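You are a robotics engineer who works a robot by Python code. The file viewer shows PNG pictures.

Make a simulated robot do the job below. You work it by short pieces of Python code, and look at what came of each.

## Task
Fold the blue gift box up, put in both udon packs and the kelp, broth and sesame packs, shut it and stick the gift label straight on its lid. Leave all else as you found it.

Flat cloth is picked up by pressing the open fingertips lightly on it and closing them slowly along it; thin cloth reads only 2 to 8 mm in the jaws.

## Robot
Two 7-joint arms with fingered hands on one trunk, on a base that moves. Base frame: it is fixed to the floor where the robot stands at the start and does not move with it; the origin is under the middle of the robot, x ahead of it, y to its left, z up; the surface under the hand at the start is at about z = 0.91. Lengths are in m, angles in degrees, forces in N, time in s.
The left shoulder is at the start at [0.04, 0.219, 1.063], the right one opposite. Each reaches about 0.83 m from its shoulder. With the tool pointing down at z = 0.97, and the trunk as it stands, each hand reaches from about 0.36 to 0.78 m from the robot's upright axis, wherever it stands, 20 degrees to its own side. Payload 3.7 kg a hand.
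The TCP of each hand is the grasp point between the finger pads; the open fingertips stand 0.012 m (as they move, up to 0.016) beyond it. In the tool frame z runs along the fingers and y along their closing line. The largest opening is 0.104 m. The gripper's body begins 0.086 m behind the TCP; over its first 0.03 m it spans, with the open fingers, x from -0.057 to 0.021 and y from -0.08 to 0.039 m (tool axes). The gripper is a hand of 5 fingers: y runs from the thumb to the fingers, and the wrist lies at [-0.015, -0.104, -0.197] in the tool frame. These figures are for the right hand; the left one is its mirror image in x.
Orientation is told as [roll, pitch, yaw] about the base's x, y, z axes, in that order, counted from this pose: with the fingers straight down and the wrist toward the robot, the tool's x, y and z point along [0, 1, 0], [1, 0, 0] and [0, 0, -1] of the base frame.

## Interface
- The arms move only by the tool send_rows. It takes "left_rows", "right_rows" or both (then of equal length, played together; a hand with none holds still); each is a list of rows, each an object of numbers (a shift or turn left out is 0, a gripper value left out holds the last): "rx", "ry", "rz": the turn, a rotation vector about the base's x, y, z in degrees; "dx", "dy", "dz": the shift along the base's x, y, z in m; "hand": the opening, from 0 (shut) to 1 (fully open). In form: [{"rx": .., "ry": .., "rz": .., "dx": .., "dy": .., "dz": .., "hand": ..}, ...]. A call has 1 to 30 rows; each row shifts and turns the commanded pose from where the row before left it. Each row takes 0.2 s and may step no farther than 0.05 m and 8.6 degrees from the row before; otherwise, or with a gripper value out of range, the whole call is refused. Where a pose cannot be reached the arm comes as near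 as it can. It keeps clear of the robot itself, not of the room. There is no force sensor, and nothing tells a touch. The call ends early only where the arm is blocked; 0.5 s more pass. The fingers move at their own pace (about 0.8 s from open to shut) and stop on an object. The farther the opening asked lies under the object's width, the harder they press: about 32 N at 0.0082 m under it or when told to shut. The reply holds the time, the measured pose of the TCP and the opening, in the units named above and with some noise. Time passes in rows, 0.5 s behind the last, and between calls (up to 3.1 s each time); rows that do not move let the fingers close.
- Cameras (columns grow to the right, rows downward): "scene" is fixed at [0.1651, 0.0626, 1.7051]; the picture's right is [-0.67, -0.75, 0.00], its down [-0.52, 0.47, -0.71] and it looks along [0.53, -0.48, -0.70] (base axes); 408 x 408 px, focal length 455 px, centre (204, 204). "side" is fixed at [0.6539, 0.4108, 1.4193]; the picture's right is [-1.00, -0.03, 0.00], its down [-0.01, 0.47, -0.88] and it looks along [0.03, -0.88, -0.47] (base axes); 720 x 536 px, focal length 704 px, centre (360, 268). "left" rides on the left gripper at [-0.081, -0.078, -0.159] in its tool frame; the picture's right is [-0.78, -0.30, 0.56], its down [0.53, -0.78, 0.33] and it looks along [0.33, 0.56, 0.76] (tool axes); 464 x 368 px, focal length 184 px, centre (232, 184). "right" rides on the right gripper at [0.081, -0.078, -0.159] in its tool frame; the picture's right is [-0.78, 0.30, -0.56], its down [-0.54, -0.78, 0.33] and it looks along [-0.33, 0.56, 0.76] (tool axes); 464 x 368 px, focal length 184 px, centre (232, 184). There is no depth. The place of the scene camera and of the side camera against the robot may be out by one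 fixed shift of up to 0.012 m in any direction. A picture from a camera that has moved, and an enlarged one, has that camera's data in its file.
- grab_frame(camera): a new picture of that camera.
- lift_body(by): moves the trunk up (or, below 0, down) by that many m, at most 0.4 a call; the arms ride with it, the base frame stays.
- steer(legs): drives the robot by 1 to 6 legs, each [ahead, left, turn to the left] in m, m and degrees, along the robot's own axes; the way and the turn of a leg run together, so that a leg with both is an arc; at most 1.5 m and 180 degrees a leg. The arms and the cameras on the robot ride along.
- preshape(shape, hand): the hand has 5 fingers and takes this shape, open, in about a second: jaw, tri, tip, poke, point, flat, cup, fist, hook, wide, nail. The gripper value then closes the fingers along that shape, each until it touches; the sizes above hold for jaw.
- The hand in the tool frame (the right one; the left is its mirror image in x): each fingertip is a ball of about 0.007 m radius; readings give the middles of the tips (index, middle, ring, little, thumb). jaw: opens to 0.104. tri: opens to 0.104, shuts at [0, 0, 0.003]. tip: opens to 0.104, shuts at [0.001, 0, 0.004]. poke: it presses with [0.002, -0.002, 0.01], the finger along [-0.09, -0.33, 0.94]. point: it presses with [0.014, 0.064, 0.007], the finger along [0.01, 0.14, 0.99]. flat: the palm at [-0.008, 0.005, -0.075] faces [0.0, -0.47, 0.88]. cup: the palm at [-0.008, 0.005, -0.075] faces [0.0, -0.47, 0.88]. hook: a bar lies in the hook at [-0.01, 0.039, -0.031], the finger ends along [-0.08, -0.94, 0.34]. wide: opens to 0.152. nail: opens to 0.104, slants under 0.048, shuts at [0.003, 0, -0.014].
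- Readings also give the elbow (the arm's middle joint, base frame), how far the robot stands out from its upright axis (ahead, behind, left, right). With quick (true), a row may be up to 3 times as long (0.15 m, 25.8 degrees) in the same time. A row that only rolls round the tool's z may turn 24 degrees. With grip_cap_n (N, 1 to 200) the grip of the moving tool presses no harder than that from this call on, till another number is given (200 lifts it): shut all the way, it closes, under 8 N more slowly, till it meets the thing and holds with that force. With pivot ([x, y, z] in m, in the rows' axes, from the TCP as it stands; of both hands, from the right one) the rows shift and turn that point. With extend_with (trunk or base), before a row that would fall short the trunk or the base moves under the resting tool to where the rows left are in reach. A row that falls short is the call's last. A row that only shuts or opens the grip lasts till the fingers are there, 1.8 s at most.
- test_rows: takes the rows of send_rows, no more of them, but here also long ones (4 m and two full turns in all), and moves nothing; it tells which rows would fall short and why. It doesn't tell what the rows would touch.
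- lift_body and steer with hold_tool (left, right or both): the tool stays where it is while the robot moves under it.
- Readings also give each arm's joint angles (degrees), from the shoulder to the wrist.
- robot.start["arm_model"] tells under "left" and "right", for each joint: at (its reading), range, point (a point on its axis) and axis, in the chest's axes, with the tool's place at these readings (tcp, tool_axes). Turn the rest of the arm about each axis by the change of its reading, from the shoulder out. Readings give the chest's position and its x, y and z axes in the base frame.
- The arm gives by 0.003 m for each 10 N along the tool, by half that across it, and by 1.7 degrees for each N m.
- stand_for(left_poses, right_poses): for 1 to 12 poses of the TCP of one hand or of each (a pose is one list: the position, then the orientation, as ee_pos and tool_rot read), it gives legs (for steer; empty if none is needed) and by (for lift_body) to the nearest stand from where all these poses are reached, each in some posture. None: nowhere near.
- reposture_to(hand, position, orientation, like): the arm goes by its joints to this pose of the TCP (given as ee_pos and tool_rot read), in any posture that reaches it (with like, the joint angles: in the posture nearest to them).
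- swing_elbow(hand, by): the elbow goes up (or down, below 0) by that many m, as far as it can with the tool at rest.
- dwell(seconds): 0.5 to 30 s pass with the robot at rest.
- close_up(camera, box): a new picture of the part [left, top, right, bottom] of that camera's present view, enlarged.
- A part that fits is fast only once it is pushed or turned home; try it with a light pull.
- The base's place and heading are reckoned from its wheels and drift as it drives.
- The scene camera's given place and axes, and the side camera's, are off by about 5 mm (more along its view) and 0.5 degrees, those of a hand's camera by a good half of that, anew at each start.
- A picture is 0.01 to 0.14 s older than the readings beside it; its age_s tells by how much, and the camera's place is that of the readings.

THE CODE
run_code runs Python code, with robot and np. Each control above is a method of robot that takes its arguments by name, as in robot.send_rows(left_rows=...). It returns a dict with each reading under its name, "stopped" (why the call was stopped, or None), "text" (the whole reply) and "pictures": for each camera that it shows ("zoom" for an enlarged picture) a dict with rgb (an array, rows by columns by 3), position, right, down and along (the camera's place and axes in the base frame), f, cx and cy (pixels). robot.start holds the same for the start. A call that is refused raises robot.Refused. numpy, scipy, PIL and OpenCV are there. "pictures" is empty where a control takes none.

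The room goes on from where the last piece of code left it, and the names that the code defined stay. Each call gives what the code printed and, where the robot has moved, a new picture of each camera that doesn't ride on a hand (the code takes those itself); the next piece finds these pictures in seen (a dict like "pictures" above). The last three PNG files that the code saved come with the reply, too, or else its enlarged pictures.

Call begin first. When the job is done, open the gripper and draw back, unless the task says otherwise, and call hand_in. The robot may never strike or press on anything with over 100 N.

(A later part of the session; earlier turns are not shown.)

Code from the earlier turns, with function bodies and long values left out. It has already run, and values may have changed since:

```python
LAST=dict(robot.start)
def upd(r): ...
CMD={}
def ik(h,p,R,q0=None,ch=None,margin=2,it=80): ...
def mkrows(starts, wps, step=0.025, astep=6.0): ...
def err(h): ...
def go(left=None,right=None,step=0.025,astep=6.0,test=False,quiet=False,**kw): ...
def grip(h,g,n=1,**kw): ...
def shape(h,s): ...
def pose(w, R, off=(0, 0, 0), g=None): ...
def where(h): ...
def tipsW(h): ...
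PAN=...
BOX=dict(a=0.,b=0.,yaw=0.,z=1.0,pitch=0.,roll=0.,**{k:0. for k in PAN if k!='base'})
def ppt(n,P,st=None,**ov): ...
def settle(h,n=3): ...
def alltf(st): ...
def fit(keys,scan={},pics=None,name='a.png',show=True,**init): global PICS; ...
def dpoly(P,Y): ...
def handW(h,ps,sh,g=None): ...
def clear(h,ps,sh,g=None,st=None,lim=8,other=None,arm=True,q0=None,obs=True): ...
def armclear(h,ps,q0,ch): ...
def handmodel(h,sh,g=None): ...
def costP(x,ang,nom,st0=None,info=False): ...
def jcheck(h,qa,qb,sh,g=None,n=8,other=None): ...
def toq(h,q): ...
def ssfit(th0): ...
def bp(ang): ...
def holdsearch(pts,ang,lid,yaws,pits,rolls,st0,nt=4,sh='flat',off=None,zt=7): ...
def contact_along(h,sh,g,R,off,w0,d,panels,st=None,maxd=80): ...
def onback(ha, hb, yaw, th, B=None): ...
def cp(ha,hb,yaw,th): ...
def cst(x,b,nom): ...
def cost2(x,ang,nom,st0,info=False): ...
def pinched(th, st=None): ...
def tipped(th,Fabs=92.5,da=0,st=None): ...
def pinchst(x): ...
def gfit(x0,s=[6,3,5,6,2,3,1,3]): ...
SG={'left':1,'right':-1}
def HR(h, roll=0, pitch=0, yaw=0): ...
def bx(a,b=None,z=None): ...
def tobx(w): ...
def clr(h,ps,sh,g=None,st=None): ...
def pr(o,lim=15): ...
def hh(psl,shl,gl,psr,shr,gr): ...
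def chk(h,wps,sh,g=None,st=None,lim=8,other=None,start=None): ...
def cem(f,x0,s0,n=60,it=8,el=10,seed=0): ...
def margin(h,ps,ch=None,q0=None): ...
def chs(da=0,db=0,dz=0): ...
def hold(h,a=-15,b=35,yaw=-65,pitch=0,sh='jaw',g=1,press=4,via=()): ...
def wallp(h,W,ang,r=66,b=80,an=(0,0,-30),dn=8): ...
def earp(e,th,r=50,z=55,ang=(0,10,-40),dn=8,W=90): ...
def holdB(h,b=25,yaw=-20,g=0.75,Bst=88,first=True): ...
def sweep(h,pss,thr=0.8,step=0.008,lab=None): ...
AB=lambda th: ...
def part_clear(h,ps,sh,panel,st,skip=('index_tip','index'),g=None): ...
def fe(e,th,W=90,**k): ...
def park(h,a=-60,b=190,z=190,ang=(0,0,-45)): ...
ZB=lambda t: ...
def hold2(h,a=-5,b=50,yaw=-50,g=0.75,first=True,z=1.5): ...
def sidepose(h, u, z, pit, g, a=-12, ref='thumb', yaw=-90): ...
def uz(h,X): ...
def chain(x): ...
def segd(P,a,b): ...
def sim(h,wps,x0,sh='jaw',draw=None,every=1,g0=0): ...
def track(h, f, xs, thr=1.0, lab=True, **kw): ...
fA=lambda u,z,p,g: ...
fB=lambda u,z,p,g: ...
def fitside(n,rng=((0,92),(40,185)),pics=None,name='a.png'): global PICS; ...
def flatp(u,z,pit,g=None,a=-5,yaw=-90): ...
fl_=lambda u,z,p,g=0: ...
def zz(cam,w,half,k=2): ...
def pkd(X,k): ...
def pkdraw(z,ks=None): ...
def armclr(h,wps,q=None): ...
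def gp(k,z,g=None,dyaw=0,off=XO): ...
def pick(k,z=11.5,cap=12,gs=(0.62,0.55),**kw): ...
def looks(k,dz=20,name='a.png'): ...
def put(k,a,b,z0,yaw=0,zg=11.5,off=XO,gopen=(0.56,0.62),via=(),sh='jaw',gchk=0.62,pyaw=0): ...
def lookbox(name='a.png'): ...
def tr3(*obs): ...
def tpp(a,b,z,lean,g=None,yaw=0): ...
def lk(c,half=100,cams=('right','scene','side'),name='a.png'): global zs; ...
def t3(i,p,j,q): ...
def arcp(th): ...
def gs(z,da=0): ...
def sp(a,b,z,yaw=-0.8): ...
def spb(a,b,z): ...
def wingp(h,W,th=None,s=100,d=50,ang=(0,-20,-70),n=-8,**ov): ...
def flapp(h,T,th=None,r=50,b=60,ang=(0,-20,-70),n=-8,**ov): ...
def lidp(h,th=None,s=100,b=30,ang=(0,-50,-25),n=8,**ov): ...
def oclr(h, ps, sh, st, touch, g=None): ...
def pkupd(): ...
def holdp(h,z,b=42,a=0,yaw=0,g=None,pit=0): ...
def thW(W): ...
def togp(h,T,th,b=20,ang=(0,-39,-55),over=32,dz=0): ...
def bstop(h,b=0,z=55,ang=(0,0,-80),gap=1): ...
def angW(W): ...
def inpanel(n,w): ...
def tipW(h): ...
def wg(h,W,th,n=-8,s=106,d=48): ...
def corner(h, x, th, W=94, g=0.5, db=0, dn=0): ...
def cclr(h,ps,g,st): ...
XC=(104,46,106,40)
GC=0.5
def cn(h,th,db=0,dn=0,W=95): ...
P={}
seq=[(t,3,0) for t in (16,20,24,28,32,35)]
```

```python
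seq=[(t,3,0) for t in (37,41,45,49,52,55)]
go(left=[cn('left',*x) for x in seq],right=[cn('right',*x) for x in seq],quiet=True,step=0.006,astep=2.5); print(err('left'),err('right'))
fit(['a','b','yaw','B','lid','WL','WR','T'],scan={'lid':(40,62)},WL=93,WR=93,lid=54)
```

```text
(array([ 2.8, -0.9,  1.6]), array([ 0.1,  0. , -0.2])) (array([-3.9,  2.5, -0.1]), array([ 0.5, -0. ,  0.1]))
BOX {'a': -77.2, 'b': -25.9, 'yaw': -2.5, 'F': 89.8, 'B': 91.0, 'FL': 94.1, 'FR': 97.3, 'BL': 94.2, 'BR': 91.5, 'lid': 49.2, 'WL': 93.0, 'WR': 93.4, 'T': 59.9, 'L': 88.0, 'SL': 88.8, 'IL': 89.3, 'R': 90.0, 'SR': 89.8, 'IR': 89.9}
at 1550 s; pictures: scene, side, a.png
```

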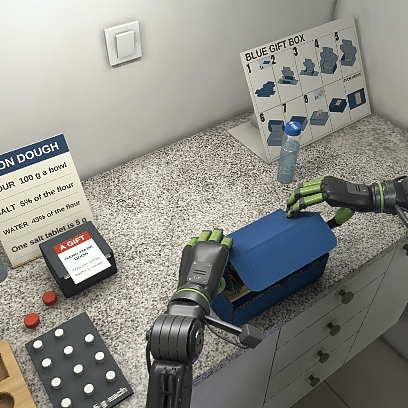

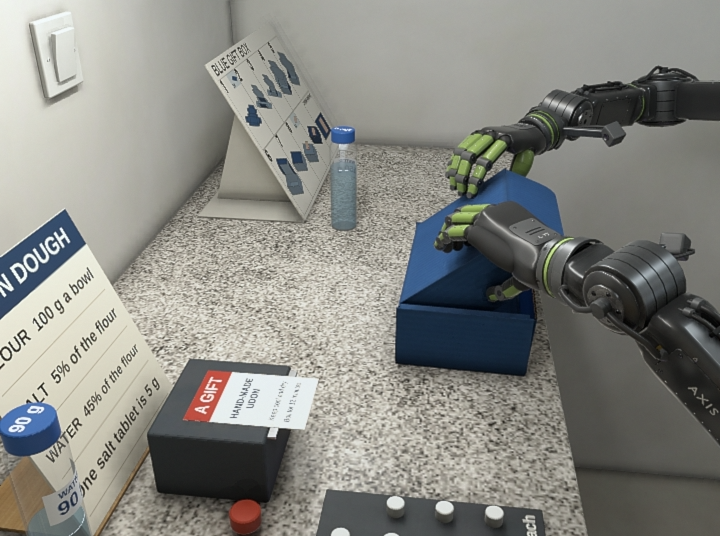

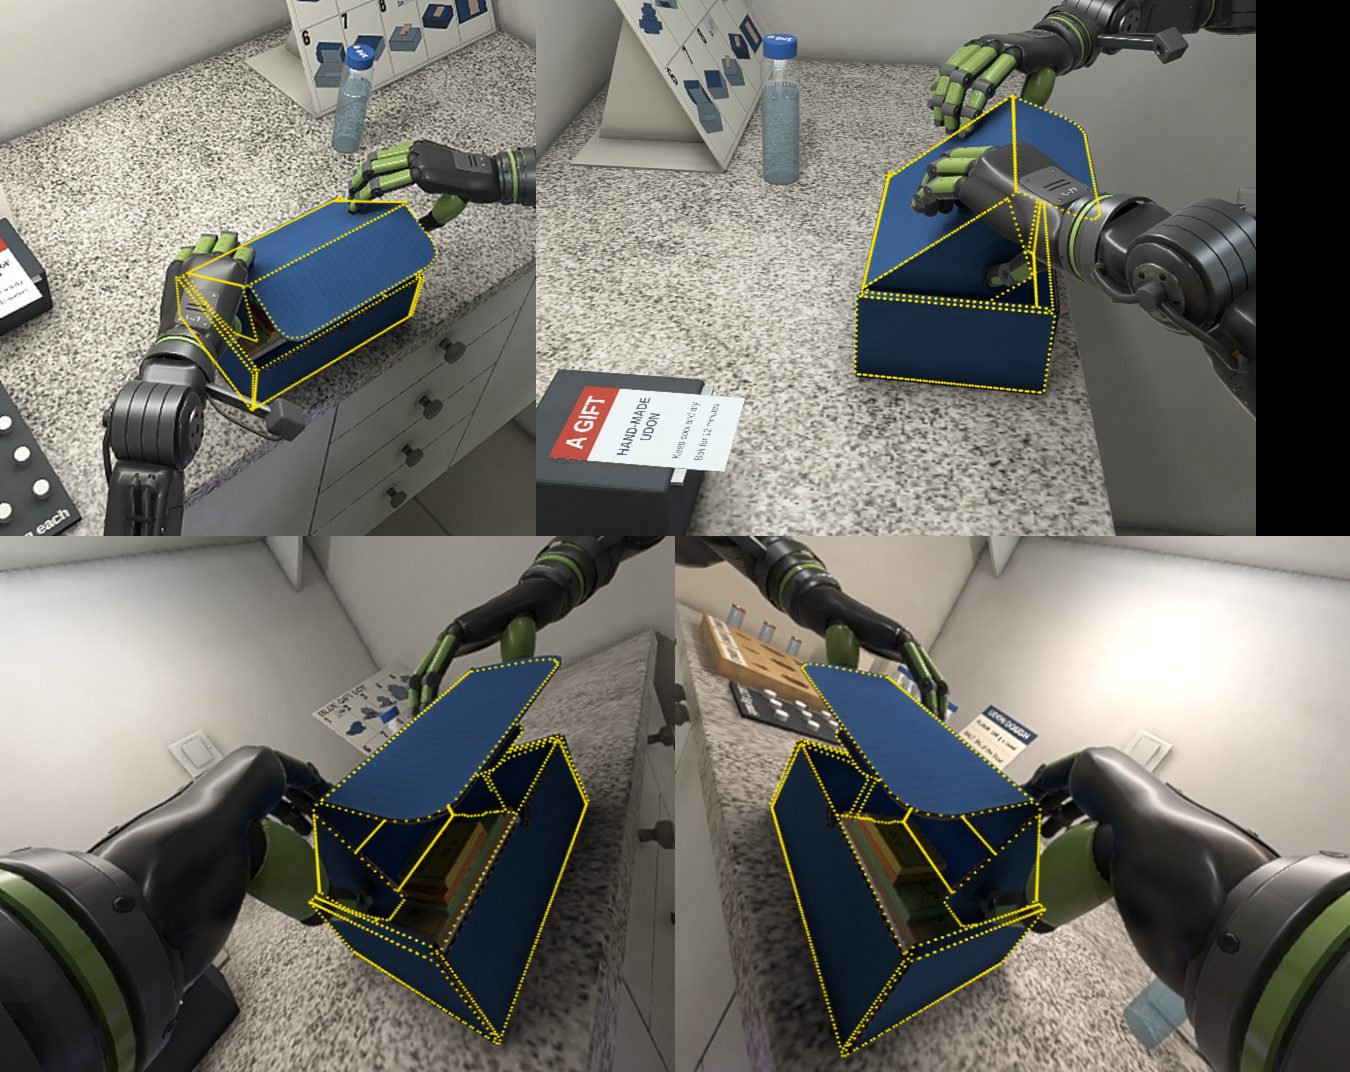

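```python
for x in [(52,20,0),(60,21,0),(70,21,0)]: print(x,pr(clr('left',cn('left',*x),'jaw',GC,dict(lid=x[0],WL=88,WR=88)),14),pr(clr('right',cn('right',*x),'jaw',GC,dict(lid=x[0],WL=88,WR=88)),14),round(margin('left',cn('left',*x))[0]),round(margin('right',cn('right',*x))[0]))
print(armclr('left',[cn('left',52,20,0),cn('left',70,21,0)]),armclr('right',[cn('right',52,20,0),cn('right',70,21,0)]))
```

```text
(52, 20, 0) {'lid': (-1, 'index_tip'), 'WL': (8, 'middle_tip')} {'lid': (-1, 'index_tip'), 'WR': (8, 'middle_tip')} 31 27
(60, 21, 0) {'lid': (-1, 'index_tip'), 'WL': (7, 'middle_tip'), 'L': (7, 'thumb_tip'), 'SL': (7, 'thumb_tip'), 'IL': (11, 'thumb_tip')} {'lid': (-1, 'index_tip'), 'WR': (7, 'middle_tip'), 'R': (9, 'thumb_tip'), 'SR': (9, 'thumb_tip'), 'IR': (14, 'thumb_tip')} 28 24
(70, 21, 0) {'FL': (10, 'thumb_tip'), 'lid': (-1, 'index_tip'), 'WL': (7, 'middle_tip'), 'L': (2, 'thumb_tip'), 'SL': (6, 'thumb_tip'), 'IL': (9, 'thumb_tip')} {'FR': (12, 'thumb_tip'), 'lid': (-1, 'index_tip'), 'WR': (7, 'middle_tip'), 'R': (5, 'thumb_tip'), 'SR': (8, 'thumb_tip'), 'IR': (11, 'thumb_tip')} 28 24
{} {}
at 1550 s; pictures: none, as the robot has not moved
```

```python
seq=[(50,10,0),(51,18,0),(53,25,0),(58,25,0),(62,25,0),(66,25,0),(70,25,0)]
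go(left=[cn('left',*x) for x in seq],right=[cn('right',*x) for x in seq],quiet=True,step=0.006,astep=2.5); print(err('left'),err('right'))
upd(robot.dwell(seconds=3))
fit(['a','b','yaw','B','lid','T'],scan={'lid':(55,78)},WL=88,WR=88,lid=68,name='b.png')
seq=[(t,25,0) for t in (65,60,55,50,46)]
go(left=[cn('left',*x) for x in seq],right=[cn('right',*x) for x in seq],quiet=True,step=0.008,astep=3)
fit(['a','b','yaw','B','lid','T'],scan={'lid':(40,72)},lid=55)
```

```text
(array([ 2.3, -1.4, -0.2]), array([ 0.1, -0.1,  0. ])) (array([-2.5,  2.7,  0.3]), array([ 0.2, -0.1,  0.2]))
BOX {'a': -83.4, 'b': -26.3, 'yaw': -3.3, 'F': 89.8, 'B': 90.5, 'FL': 94.1, 'FR': 97.3, 'BL': 94.2, 'BR': 91.5, 'lid': 70.1, 'WL': 88, 'WR': 88, 'T': 59.1, 'L': 88.0, 'SL': 88.8, 'IL': 89.3, 'R': 90.0, 'SR': 89.8, 'IR': 89.9}
BOX {'a': -82.9, 'b': -26.0, 'yaw': -3.1, 'F': 89.8, 'B': 90.8, 'FL': 94.1, 'FR': 97.3, 'BL': 94.2, 'BR': 91.5, 'lid': 61.3, 'WL': 88, 'WR': 88, 'T': 57.9, 'L': 88.0, 'SL': 88.8, 'IL': 89.3, 'R': 90.0, 'SR': 89.8, 'IR': 89.9}
at 1559 s; pictures: scene, side, b.png, a.png
```

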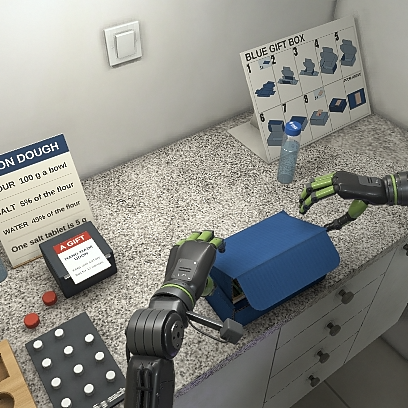

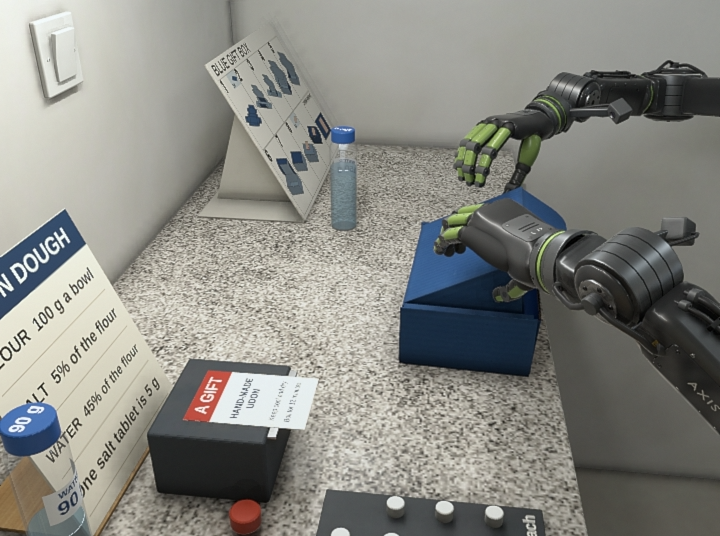

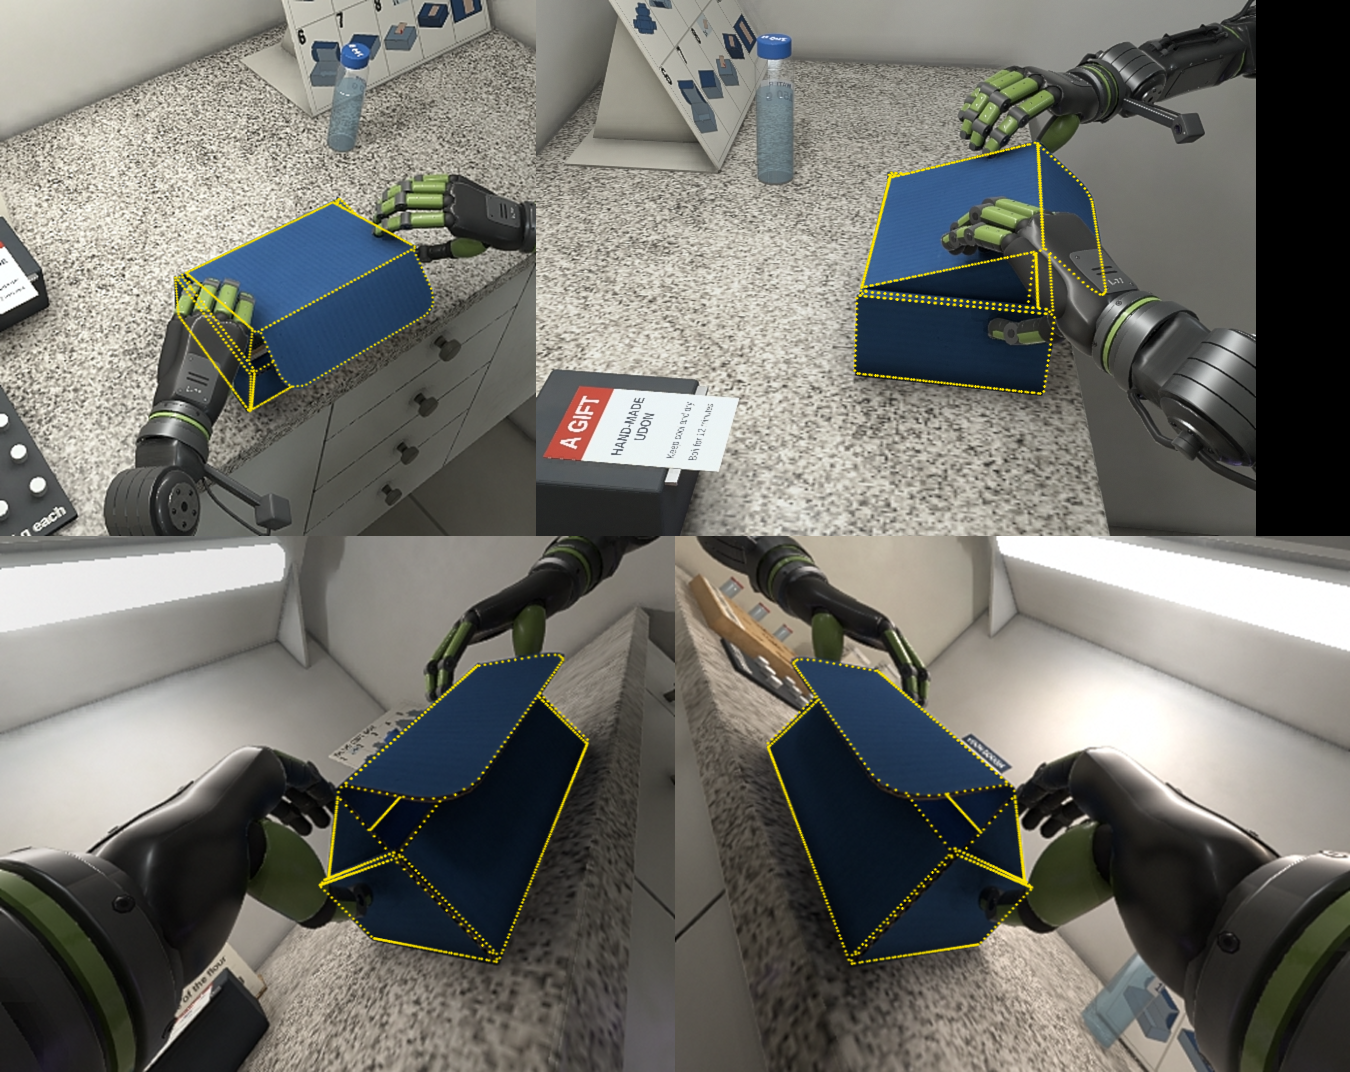

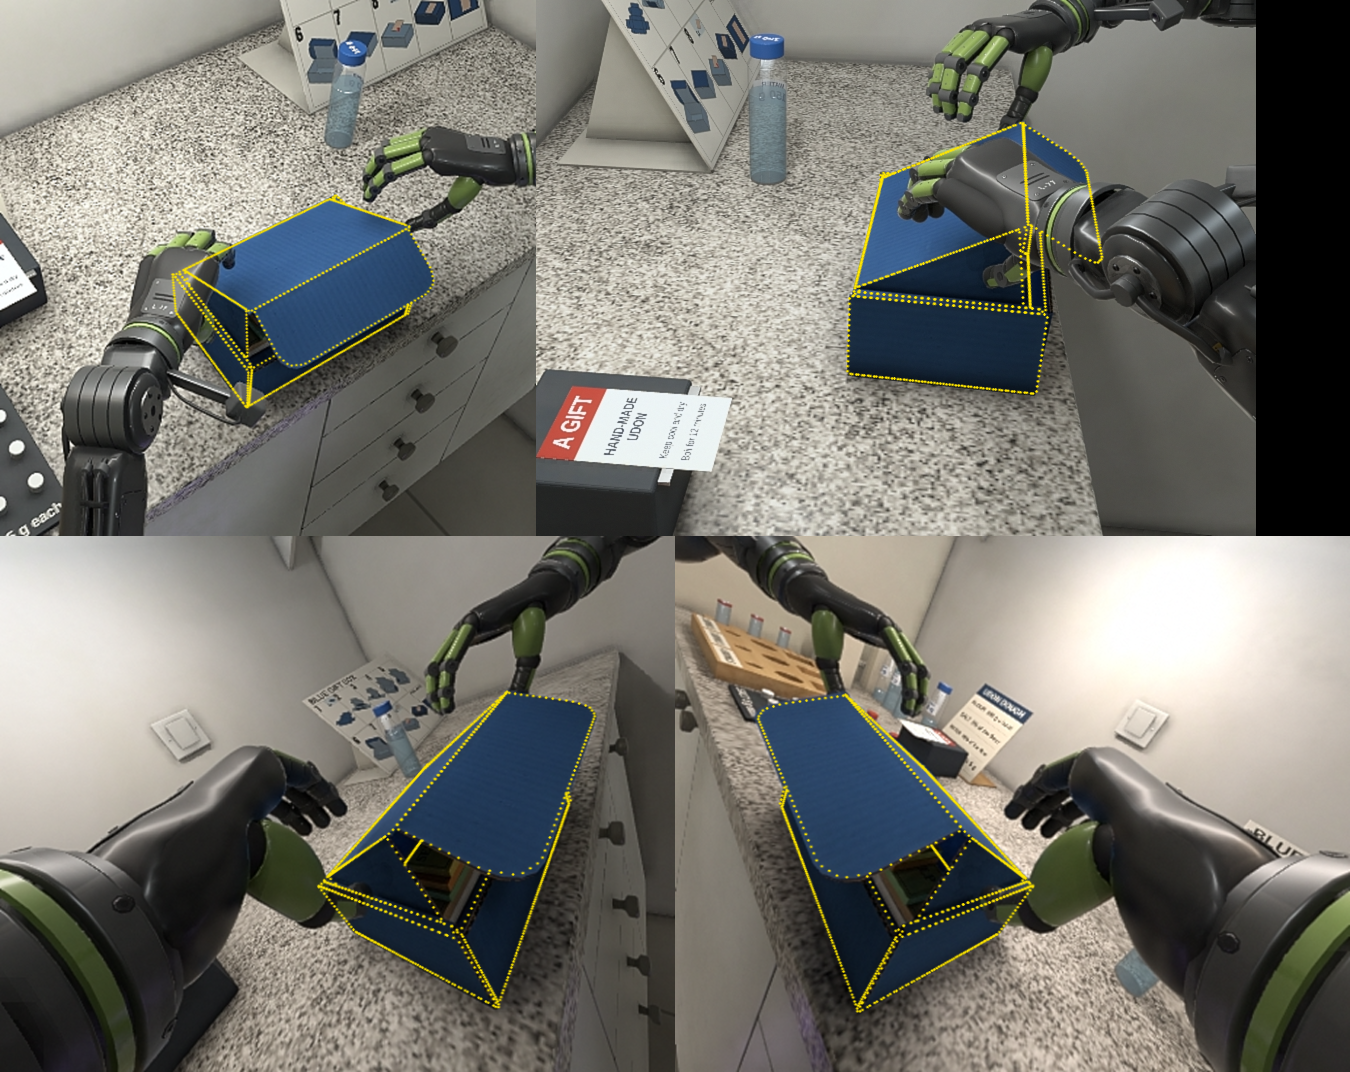

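```python
go(left=[cn('left',42,45,0),cn('left',30,90,0)],right=[cn('right',42,45,0),cn('right',35,110,30)],quiet=True)
shape('right','point')
fit(['a','b','yaw','B','F','lid','T']); pkupd()
def bstop(gap=0,z=55,g=0.9,roll=0,yaw=-88,b=20):
    return pose(bx(77+7+gap,b,z),HR('left',roll,0,yaw),(-3,0,3))
ST=dict(lid=52,T=58)
for roll in (0,10,20):
    ps=bstop(roll=roll); print(roll,pr(clr('left',ps,'jaw',0.9,ST),12),round(margin('left',ps)[0]))
for ang in [(0,-10,-30),(0,-10,-45),(0,-30,-30),(0,-30,-45),(0,-45,-35),(0,-60,-35),(0,-60,-45),(20,-30,-45),(-20,-30,-45),(-30,-45,-55)]:
  for b in (0,70):
    print(ang,b,[(oclr('right',flapp('right',T,th,r=45,b=b,ang=ang),'point',{'lid':th,'T':T},['T']),round(margin('right',flapp('right',T,th,r=45,b=b,ang=ang))[0])) for T,th in((58,52),(107,54),(107,68))])
```

```text
BOX {'a': -83.8, 'b': -26.6, 'yaw': -3.2, 'F': 89.3, 'B': 90.1, 'FL': 94.1, 'FR': 97.3, 'BL': 94.2, 'BR': 91.5, 'lid': 62.2, 'WL': 88, 'WR': 88, 'T': 57.6, 'L': 88.0, 'SL': 88.8, 'IL': 89.3, 'R': 90.0, 'SR': 89.8, 'IR': 89.9}
0 {'B': (-3, 'index'), 'lid': (-3, 'index')} 29
10 {'B': (-8, 'index'), 'lid': (-8, 'index')} 39
20 {'B': (-8, 'thumb'), 'lid': (-9, 'index'), 'WL': (8, 'cam'), 'T': (-1, 'cam')} 45
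(0, -10, -30) 0 [((20.3, 'T', 'index'), 8), ((16.7, 'T', 'index'), 10), ((4.7, 'F', 'index_tip'), 8)]
(0, -10, -30) 70 [((20.3, 'T', 'index'), 4), ((16.7, 'T', 'index'), 6), ((4.7, 'F', 'index_tip'), 4)]
(0, -10, -45) 0 [((20.0, 'T', 'index'), 13), ((5.7, 'T', 'little'), 15), ((-2.2, 'T', 'little'), 13)]
(0, -10, -45) 70 [((20.0, 'T', 'index'), 10), ((16.1, 'T', 'index'), 13), ((4.7, 'F', 'index_tip'), 11)]
(0, -30, -30) 0 [((15.5, 'T', 'ring'), -22), ((18.4, 'T', 'index'), -4), ((4.6, 'F', 'index_tip'), -2)]
(0, -30, -30) 70 [((19.5, 'T', 'index'), -35), ((18.4, 'T', 'index'), -18), ((4.6, 'F', 'index_tip'), -16)]
(0, -30, -45) 0 [((7.0, 'T', 'ring'), 3), ((4.8, 'T', 'little'), 7), ((1.8, 'T', 'little'), 7)]
(0, -30, -45) 70 [((18.3, 'T', 'middle'), 2), ((17.4, 'T', 'index'), 7), ((4.6, 'F', 'index_tip'), 7)]
(0, -45, -35) 0 [((-1.5, 'T', 'little'), -20), ((14.1, 'T', 'little'), 4), ((4.5, 'F', 'index_tip'), 6)]
(0, -45, -35) 70 [((12.7, 'T', 'thumb_tip'), -25), ((18.7, 'T', 'index'), 2), ((4.5, 'F', 'index_tip'), 5)]
(0, -60, -35) 0 [((-8.9, 'T', 'little'), 4), ((7.0, 'T', 'little'), 12), ((1.5, 'F', 'little'), 16)]
(0, -60, -35) 70 [((6.4, 'T', 'thumb_tip'), 2), ((15.2, 'R', 'middle'), 10), ((4.4, 'F', 'index_tip'), 14)]
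(0, -60, -45) 0 [((-8.8, 'T', 'ring'), 9), ((-6.1, 'T', 'little'), 16), ((-8.8, 'F', 'little'), 20)]
(0, -60, -45) 70 [((4.8, 'T', 'thumb_tip'), 9), ((8.4, 'R', 'middle'), 16), ((1.2, 'R', 'middle'), 20)]
(20, -30, -45) 0 [((18.3, 'T', 'thumb_tip'), -24), ((19.2, 'T', 'index'), -6), ((4.5, 'F', 'index_tip'), -3)]
(20, -30, -45) 70 [((18.8, 'T', 'thumb_tip'), -39), ((19.2, 'T', 'index'), -21), ((4.5, 'F', 'index_tip'), -19)]
(-20, -30, -45) 0 [((-8.9, 'T', 'ring'), 13), ((-9.2, 'T', 'little'), 19), ((-8.8, 'T', 'palm'), 19)]
(-20, -30, -45) 70 [((11.6, 'T', 'middle'), 15), ((12.5, 'T', 'middle'), 20), ((2.6, 'R', 'middle'), 20)]
(-30, -45, -55) 0 [((-9.1, 'T', 'middle'), 31), ((-13.4, 'WR', 'palm'), 39), ((-13.5, 'WR', 'palm'), 38)]
(-30, -45, -55) 70 [((4.3, 'T', 'thumb_tip'), 27), ((0.4, 'WR', 'middle'), 28), ((-8.2, 'R', 'middle'), 27)]
at 1562 s; pictures: scene, side, a.png
```

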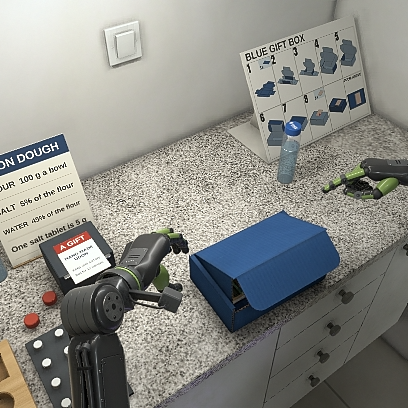

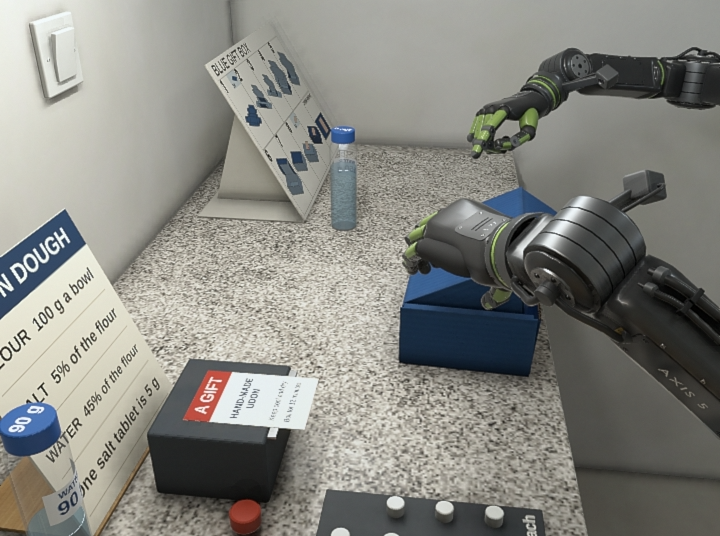

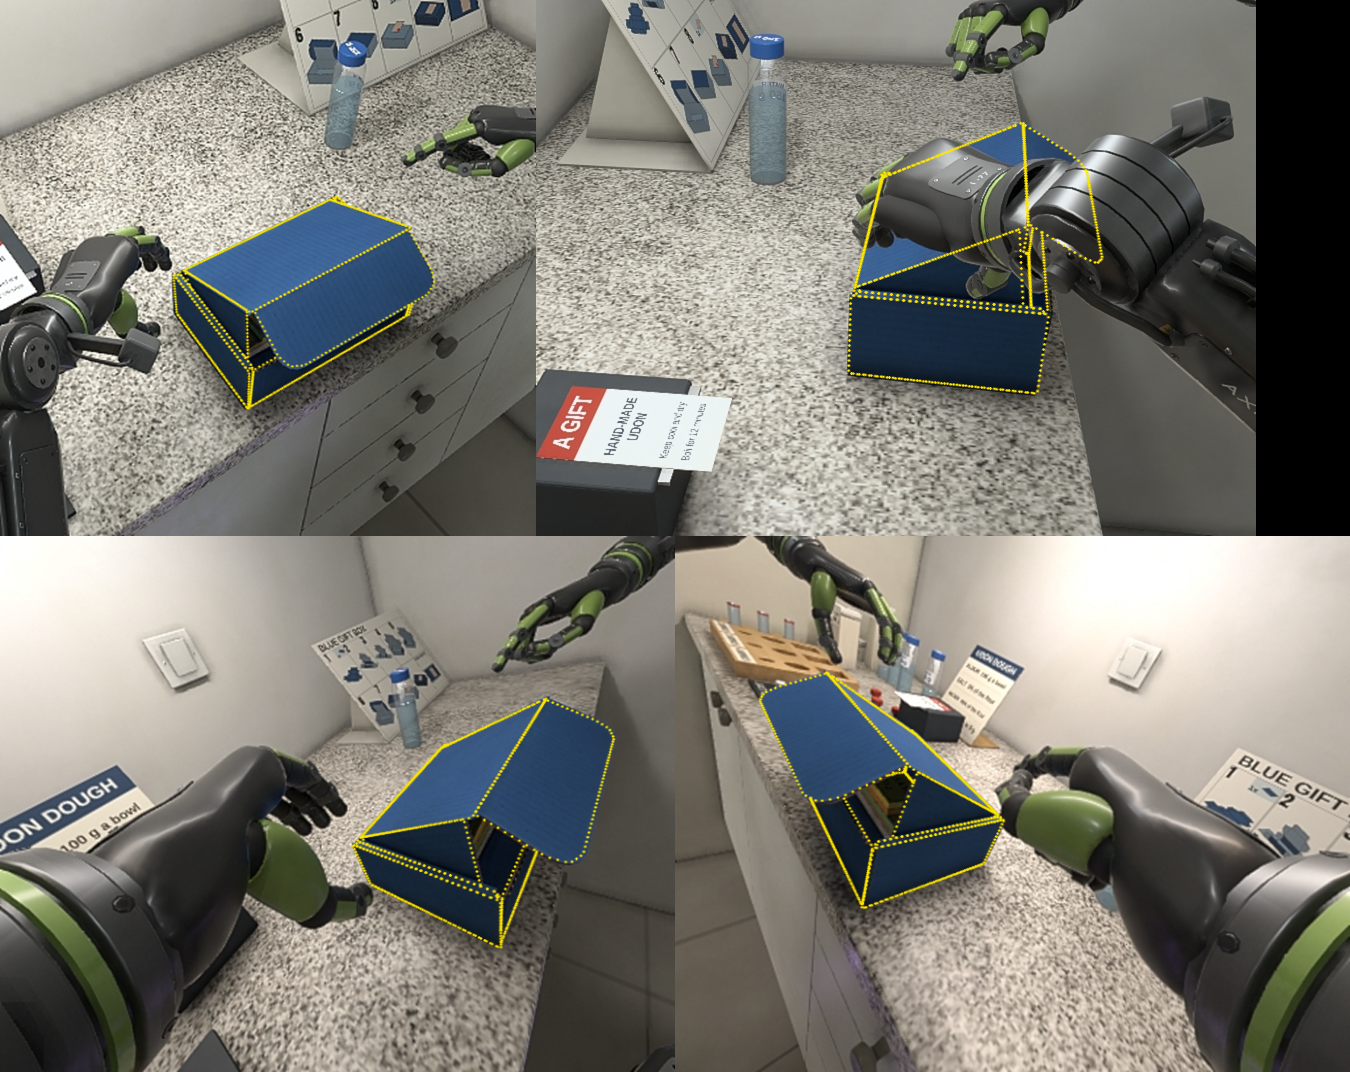

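```python
src='''
def thp(T,th,r=52,b=0,ang=(0,-12,-12),g=1.0,n=-8.5,h='right',**ov):
    return pose(ppt('T',[301+r,SG[h]*b,n],T=T,lid=th,**ov),HR(h,*ang),(0,-(52*g+7)-1,2.5))
def tclr(h,ps,g,st):
    N,X,r=handW(h,ps,'jaw',g); T=alltf(dict(BOX,**st)); best=(999,'','')
    for n in PAN:
        d=dpoly(PAN[n][3],(X-T[n][1])@T[n][0])-1-r
        if n=='T':
            dist=np.linalg.norm(X-X[N=='thumb_tip'][0],axis=1); d=np.where(np.isin(N,['thumb','thumb_tip']),d+np.maximum(0,14-0.3*dist)+(dist<8)*20,d)
        i=d.argmin(); best=min(best,(round(float(d[i]),1),n,str(N[i])))
    return best
def bstop(gap=0,z=58,roll=-6,yaw=-88,b=15):
    return pose(bx(77+7+gap,b,z),HR('left',roll,0,yaw),(-3,0,3))
'''
open('lib9.py','a').write(src); exec(src)
for roll,yaw in ((0,-88),(-6,-88),(-6,-90),(-10,-88)):
    ps=bstop(gap=2,roll=roll,yaw=yaw); print(roll,yaw,pr(clr('left',ps,'jaw',0.9,dict(lid=54)),12),round(margin('left',ps)[0]),np.round(tobx(handW('left',ps,'jaw',0.9)[1][np.isin(handW('left',ps,'jaw',0.9)[0],['index_tip','thumb_tip'])]),1).tolist())
BS=bstop(gap=2)
for ang in [(0,-10,-10),(0,-20,-10),(0,-20,-25),(0,-30,-25)]:
    print(ang,[(tclr('right',thp(T,th,ang=ang),1.0,dict(lid=th,T=T)),round(margin('right',thp(T,th,ang=ang))[0]),hh(BS,'jaw',0.9,thp(T,th,ang=ang),'jaw',1.0)[0]) for T,th in((58,62),(107,54),(107,67))])
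```

```text
0 -88 {'B': (-1, 'index'), 'lid': (-1, 'index')} 28 [[84.9, -38.9, 57.0], [87.1, 68.9, 58.0]]
-6 -88 {'B': (0, 'index'), 'lid': (1, 'index')} -6 [[84.8, -38.9, 57.3], [87.1, 68.9, 57.7]]
-6 -90 {'B': (-2, 'index'), 'lid': (-1, 'index')} -10 [[82.9, -38.8, 57.3], [89.0, 68.8, 57.7]]
-10 -88 {'B': (1, 'index_tip'), 'lid': (2, 'index')} -17 [[84.8, -38.9, 57.5], [87.1, 68.9, 57.5]]
(0, -10, -10) [((18.3, 'T', 'thumb'), 30, 54), ((8.0, 'T', 'thumb'), 36, 17), ((-3.2, 'T', 'thumb'), 35, 26)]
(0, -20, -10) [((19.3, 'T', 'thumb'), 23, 59), ((14.1, 'T', 'thumb'), 30, 27), ((-0.2, 'F', 'thumb_tip'), 28, 30)]
(0, -20, -25) [((19.3, 'T', 'thumb'), 22, 44), ((14.0, 'T', 'thumb'), 29, 27), ((-0.3, 'F', 'thumb_tip'), 27, 31)]
(0, -30, -25) [((19.8, 'T', 'thumb'), 16, 47), ((15.4, 'T', 'thumb'), 22, 39), ((-0.1, 'F', 'thumb_tip'), 21, 41)]
at 1562 s; pictures: none, as the robot has not moved
```

```python
def ok(h,wps,sh,g=None,lim=5,st=None,ign=(),start=None,other=None):
    rows,poses=mkrows({h:start or CMD[h]},{h:list(wps)},0.012,4); w={}; q=None; bad=0; m=(999,)
    for ps in poses[h]:
        for k,v in clr(h,ps,sh,g,st).items():
            if k not in w or v[0]<w[k][0]: w[k]=v
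        q,e=ik(h,ps[0],ps[1],q); bad=max(bad,e)
        if other: m=min(m,hh(ps,sh,g,*other) if h=='left' else hh(*other,ps,sh,g))
    print('path',h,pr(w,20),'ik',round(bad*1000,1),m if other else '')
    assert all(v[0]>=lim for k,v in w.items() if k not in ign) and bad<2e-3 and m[0]>12,'path not clear'
TH=(0,-25,-15)
grip('left',0.9,2)
lp=[pose(bx(70,150,200),HR('left',0,0,-65)),bstop(gap=14,z=130,roll=0,yaw=-85,b=25),bstop(gap=14,roll=0,yaw=-86.5)]
ok('left',lp,'jaw',0.9)
shape('right','jaw'); grip('right',1.0,2)
rp=[thp(58,62,r=56,b=120,ang=(0,-20,-25),n=-70),thp(58,62,r=56,ang=TH,n=-45),thp(58,62,r=56,ang=TH,n=-16)]
ok('right',rp,'jaw',1.0,other=(lp[-1],'jaw',0.9))
go(left=lp[:2],quiet=True); settle('left',3); go(left=lp[2],quiet=True,step=0.015); go(left=bstop(gap=4,roll=0,yaw=-87),quiet=True,step=0.005)
go(right=rp[:2],quiet=True); settle('right',3); go(right=rp[2],quiet=True,step=0.012)
print(np.round(tobx(tipsW('left')),1)[[0,4]],np.round(inpanel('T',tipsW('right')[4])-[301,0,0],1))
fit(['a','b','yaw','B','F','lid','T'])
```

```text
path left {'B': (12, 'index'), 'lid': (12, 'index')} ik 0.2 
path right {'T': (7, 'thumb_tip')} ik 0.2 (43, 'cam', 'index_tip')
[[ 88.1 -34.5  56. ]
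 [ 87.7  75.3  57.2]] [ 55.2   1.3 -17. ]
BOX {'a': -85.0, 'b': -25.5, 'yaw': -2.5, 'F': 88.9, 'B': 89.9, 'FL': 94.1, 'FR': 97.3, 'BL': 94.2, 'BR': 91.5, 'lid': 61.7, 'WL': 88, 'WR': 88, 'T': 57.5, 'L': 88.0, 'SL': 88.8, 'IL': 89.3, 'R': 90.0, 'SR': 89.8, 'IR': 89.9}
at 1578 s; pictures: scene, side, a.png
```

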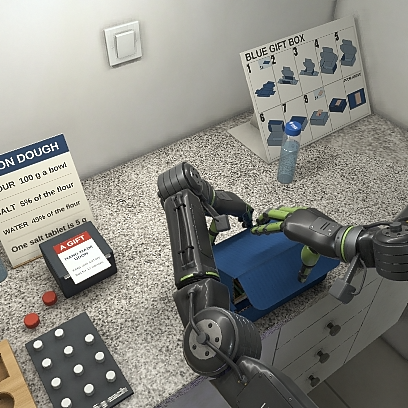

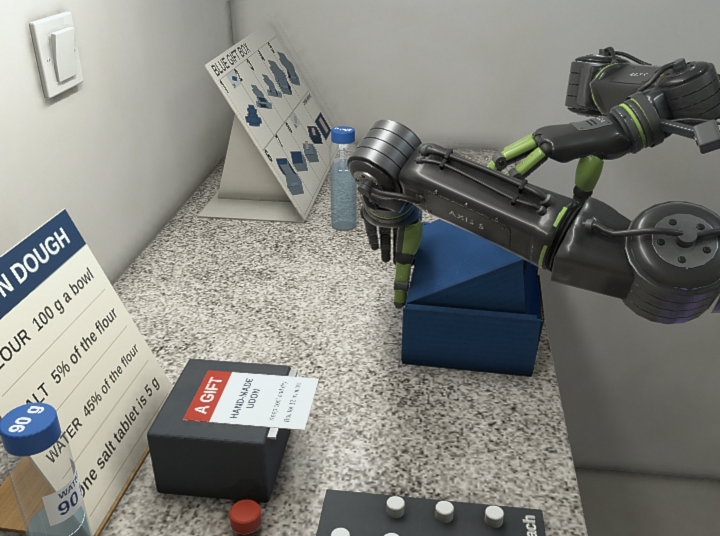

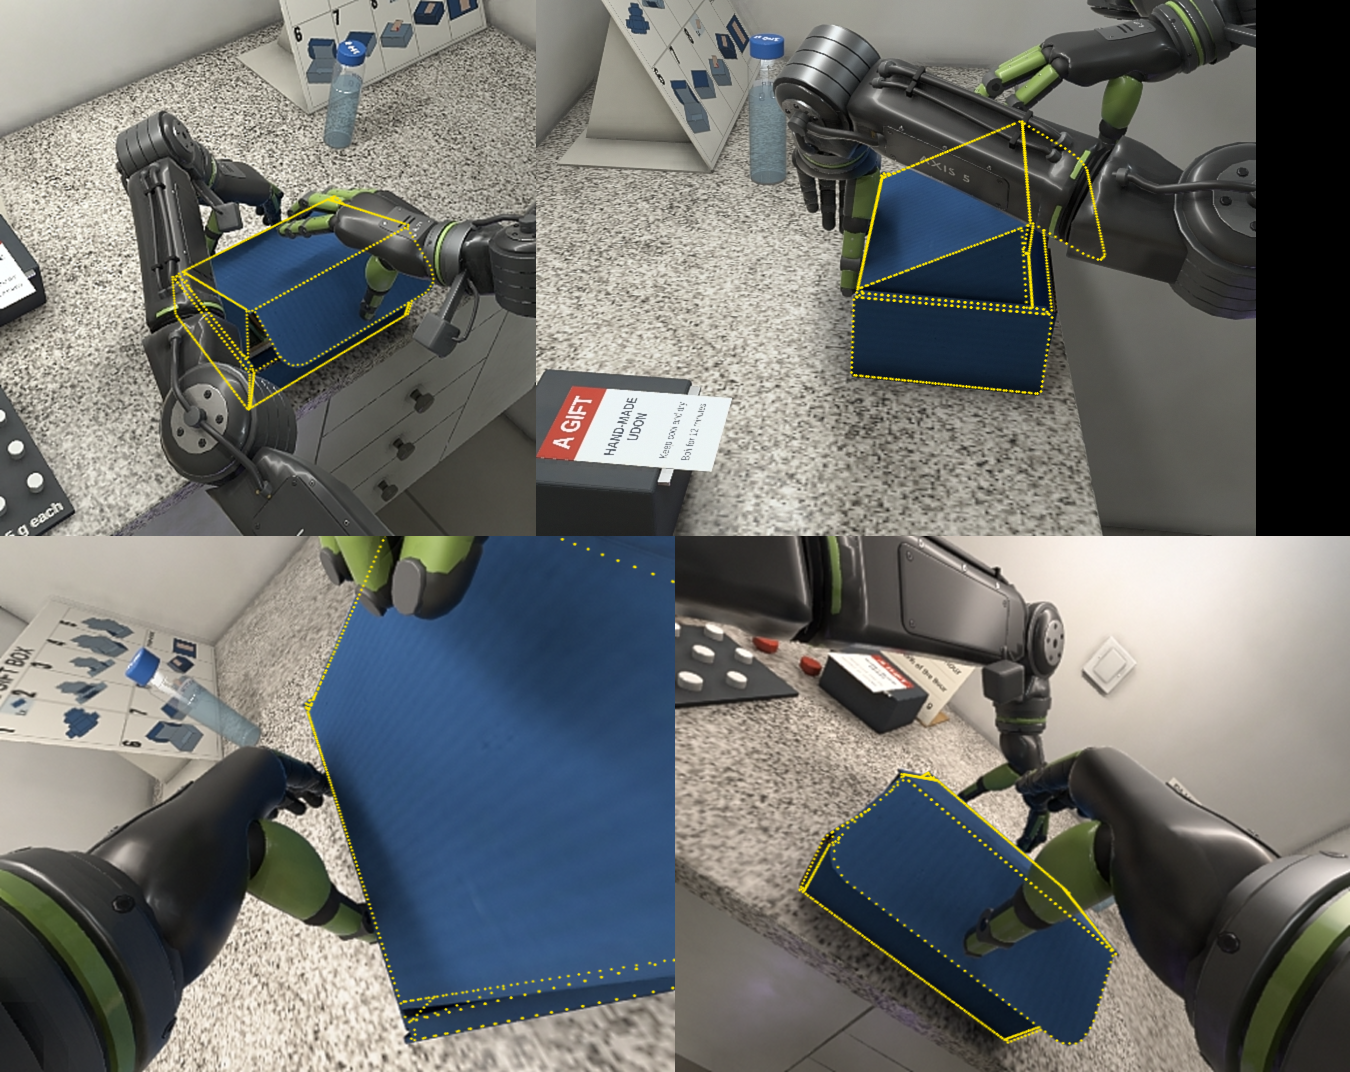

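```python
print([clear('right',thp(T,th,ang=TH),'jaw',1.0,st=dict(lid=th,T=T),other=(CMD['left'],'jaw',0.9)).get('OTHER') for T,th in((58,62),(90,55),(107,54),(107,67))])
seq=[(58,61.7),(64,61),(70,60),(76,58.5),(82,57),(88,55.5)]
sweep('right',[thp(T,th,r=56,ang=TH) for T,th in seq],lab=seq,thr=1.0,step=0.005)
fit(['a','b','yaw','B','F','lid','T'],scan={'lid':(50,70),'T':(65,100)},T=85,lid=58)
print('flap tip',np.round(tobx(ppt('T',[372,0,0])),1),'wall top',np.round(tobx(ppt('F',[-153,0,0])),1),'thumb on flap',np.round(inpanel('T',tipsW('right')[4])-[301,0,0],1))
```

```text
[None, None, ('middle_tip', 'palm', 25), ('ring', 'palm', 28)]
[((58, 61.7), 0.29), ((64, 61), 0.32), ((70, 60), 0.32), ((76, 58.5), 0.3), ((82, 57), 0.32), ((88, 55.5), 0.41)]
BOX {'a': -84.4, 'b': -25.5, 'yaw': -2.6, 'F': 87.6, 'B': 89.7, 'FL': 94.1, 'FR': 97.3, 'BL': 94.2, 'BR': 91.5, 'lid': 61.4, 'WL': 88, 'WR': 88, 'T': 73.0, 'L': 88.0, 'SL': 88.8, 'IL': 89.3, 'R': 90.0, 'SR': 89.8, 'IR': 89.9}
flap tip [-103.7   -0.   100.6] wall top [-79.3  -0.   77.9] thumb on flap [43.3  0.7 -7.5]
at 1583 s; pictures: scene, side, a.png
```

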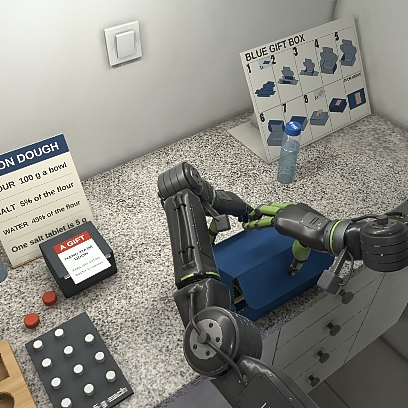

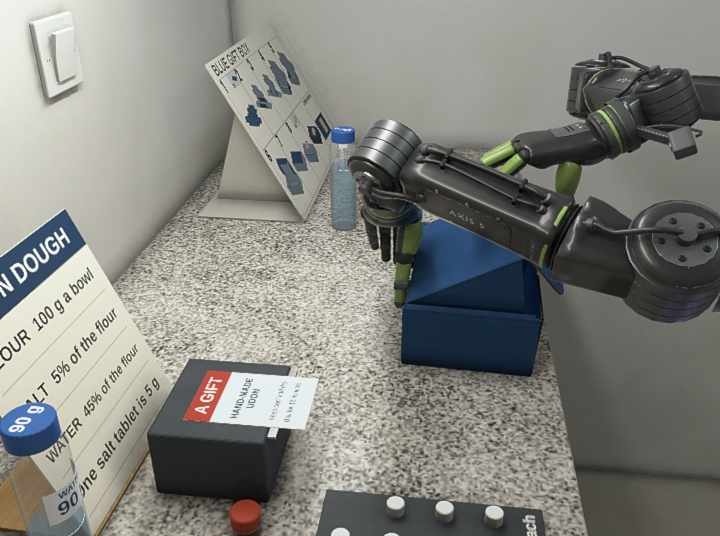

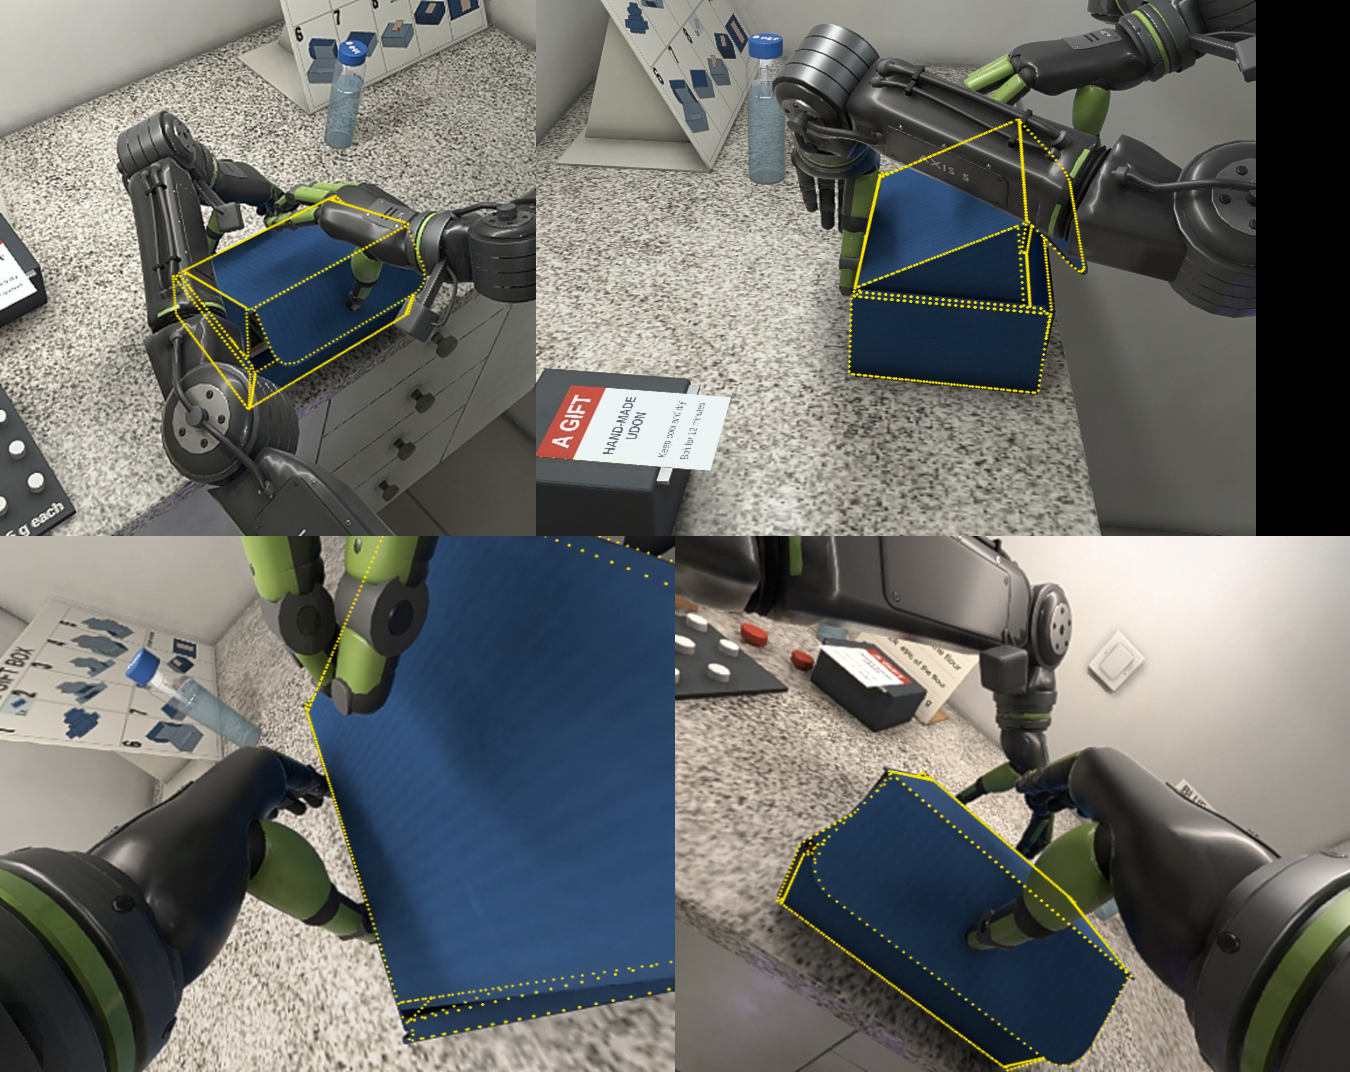

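```python
def rep():
    print('flap tip',np.round(tobx(ppt('T',[372,0,0])),1),'wall top',np.round(tobx(ppt('F',[-153,0,0])),1),'thumb on flap',np.round(inpanel('T',tipsW('right')[4])-[301,0,0],1))
seq=[(78,61),(83,60.5),(88,59.5),(92,58),(96,56.5)]
sweep('right',[thp(T,th,r=44,ang=TH,n=-8) for T,th in seq],lab=seq,thr=1.0,step=0.004)
fit(['a','b','yaw','B','F','lid','T'],scan={'T':(75,105),'lid':(50,70)},T=90,lid=59); rep()
```

```text
[((78, 61), 0.37), ((83, 60.5), 0.47), ((88, 59.5), 0.47), ((92, 58), 0.36), ((96, 56.5), 0.45)]
BOX {'a': -84.7, 'b': -25.2, 'yaw': -2.7, 'F': 88.1, 'B': 89.3, 'FL': 94.1, 'FR': 97.3, 'BL': 94.2, 'BR': 91.5, 'lid': 59.0, 'WL': 88, 'WR': 88, 'T': 87.7, 'L': 88.0, 'SL': 88.8, 'IL': 89.3, 'R': 90.0, 'SR': 89.8, 'IR': 89.9}
flap tip [-88.3   0.   97.2] wall top [-78.6   0.   78. ] thumb on flap [38.3  1.8 -6.6]
at 1591 s; pictures: scene, side, a.png
```

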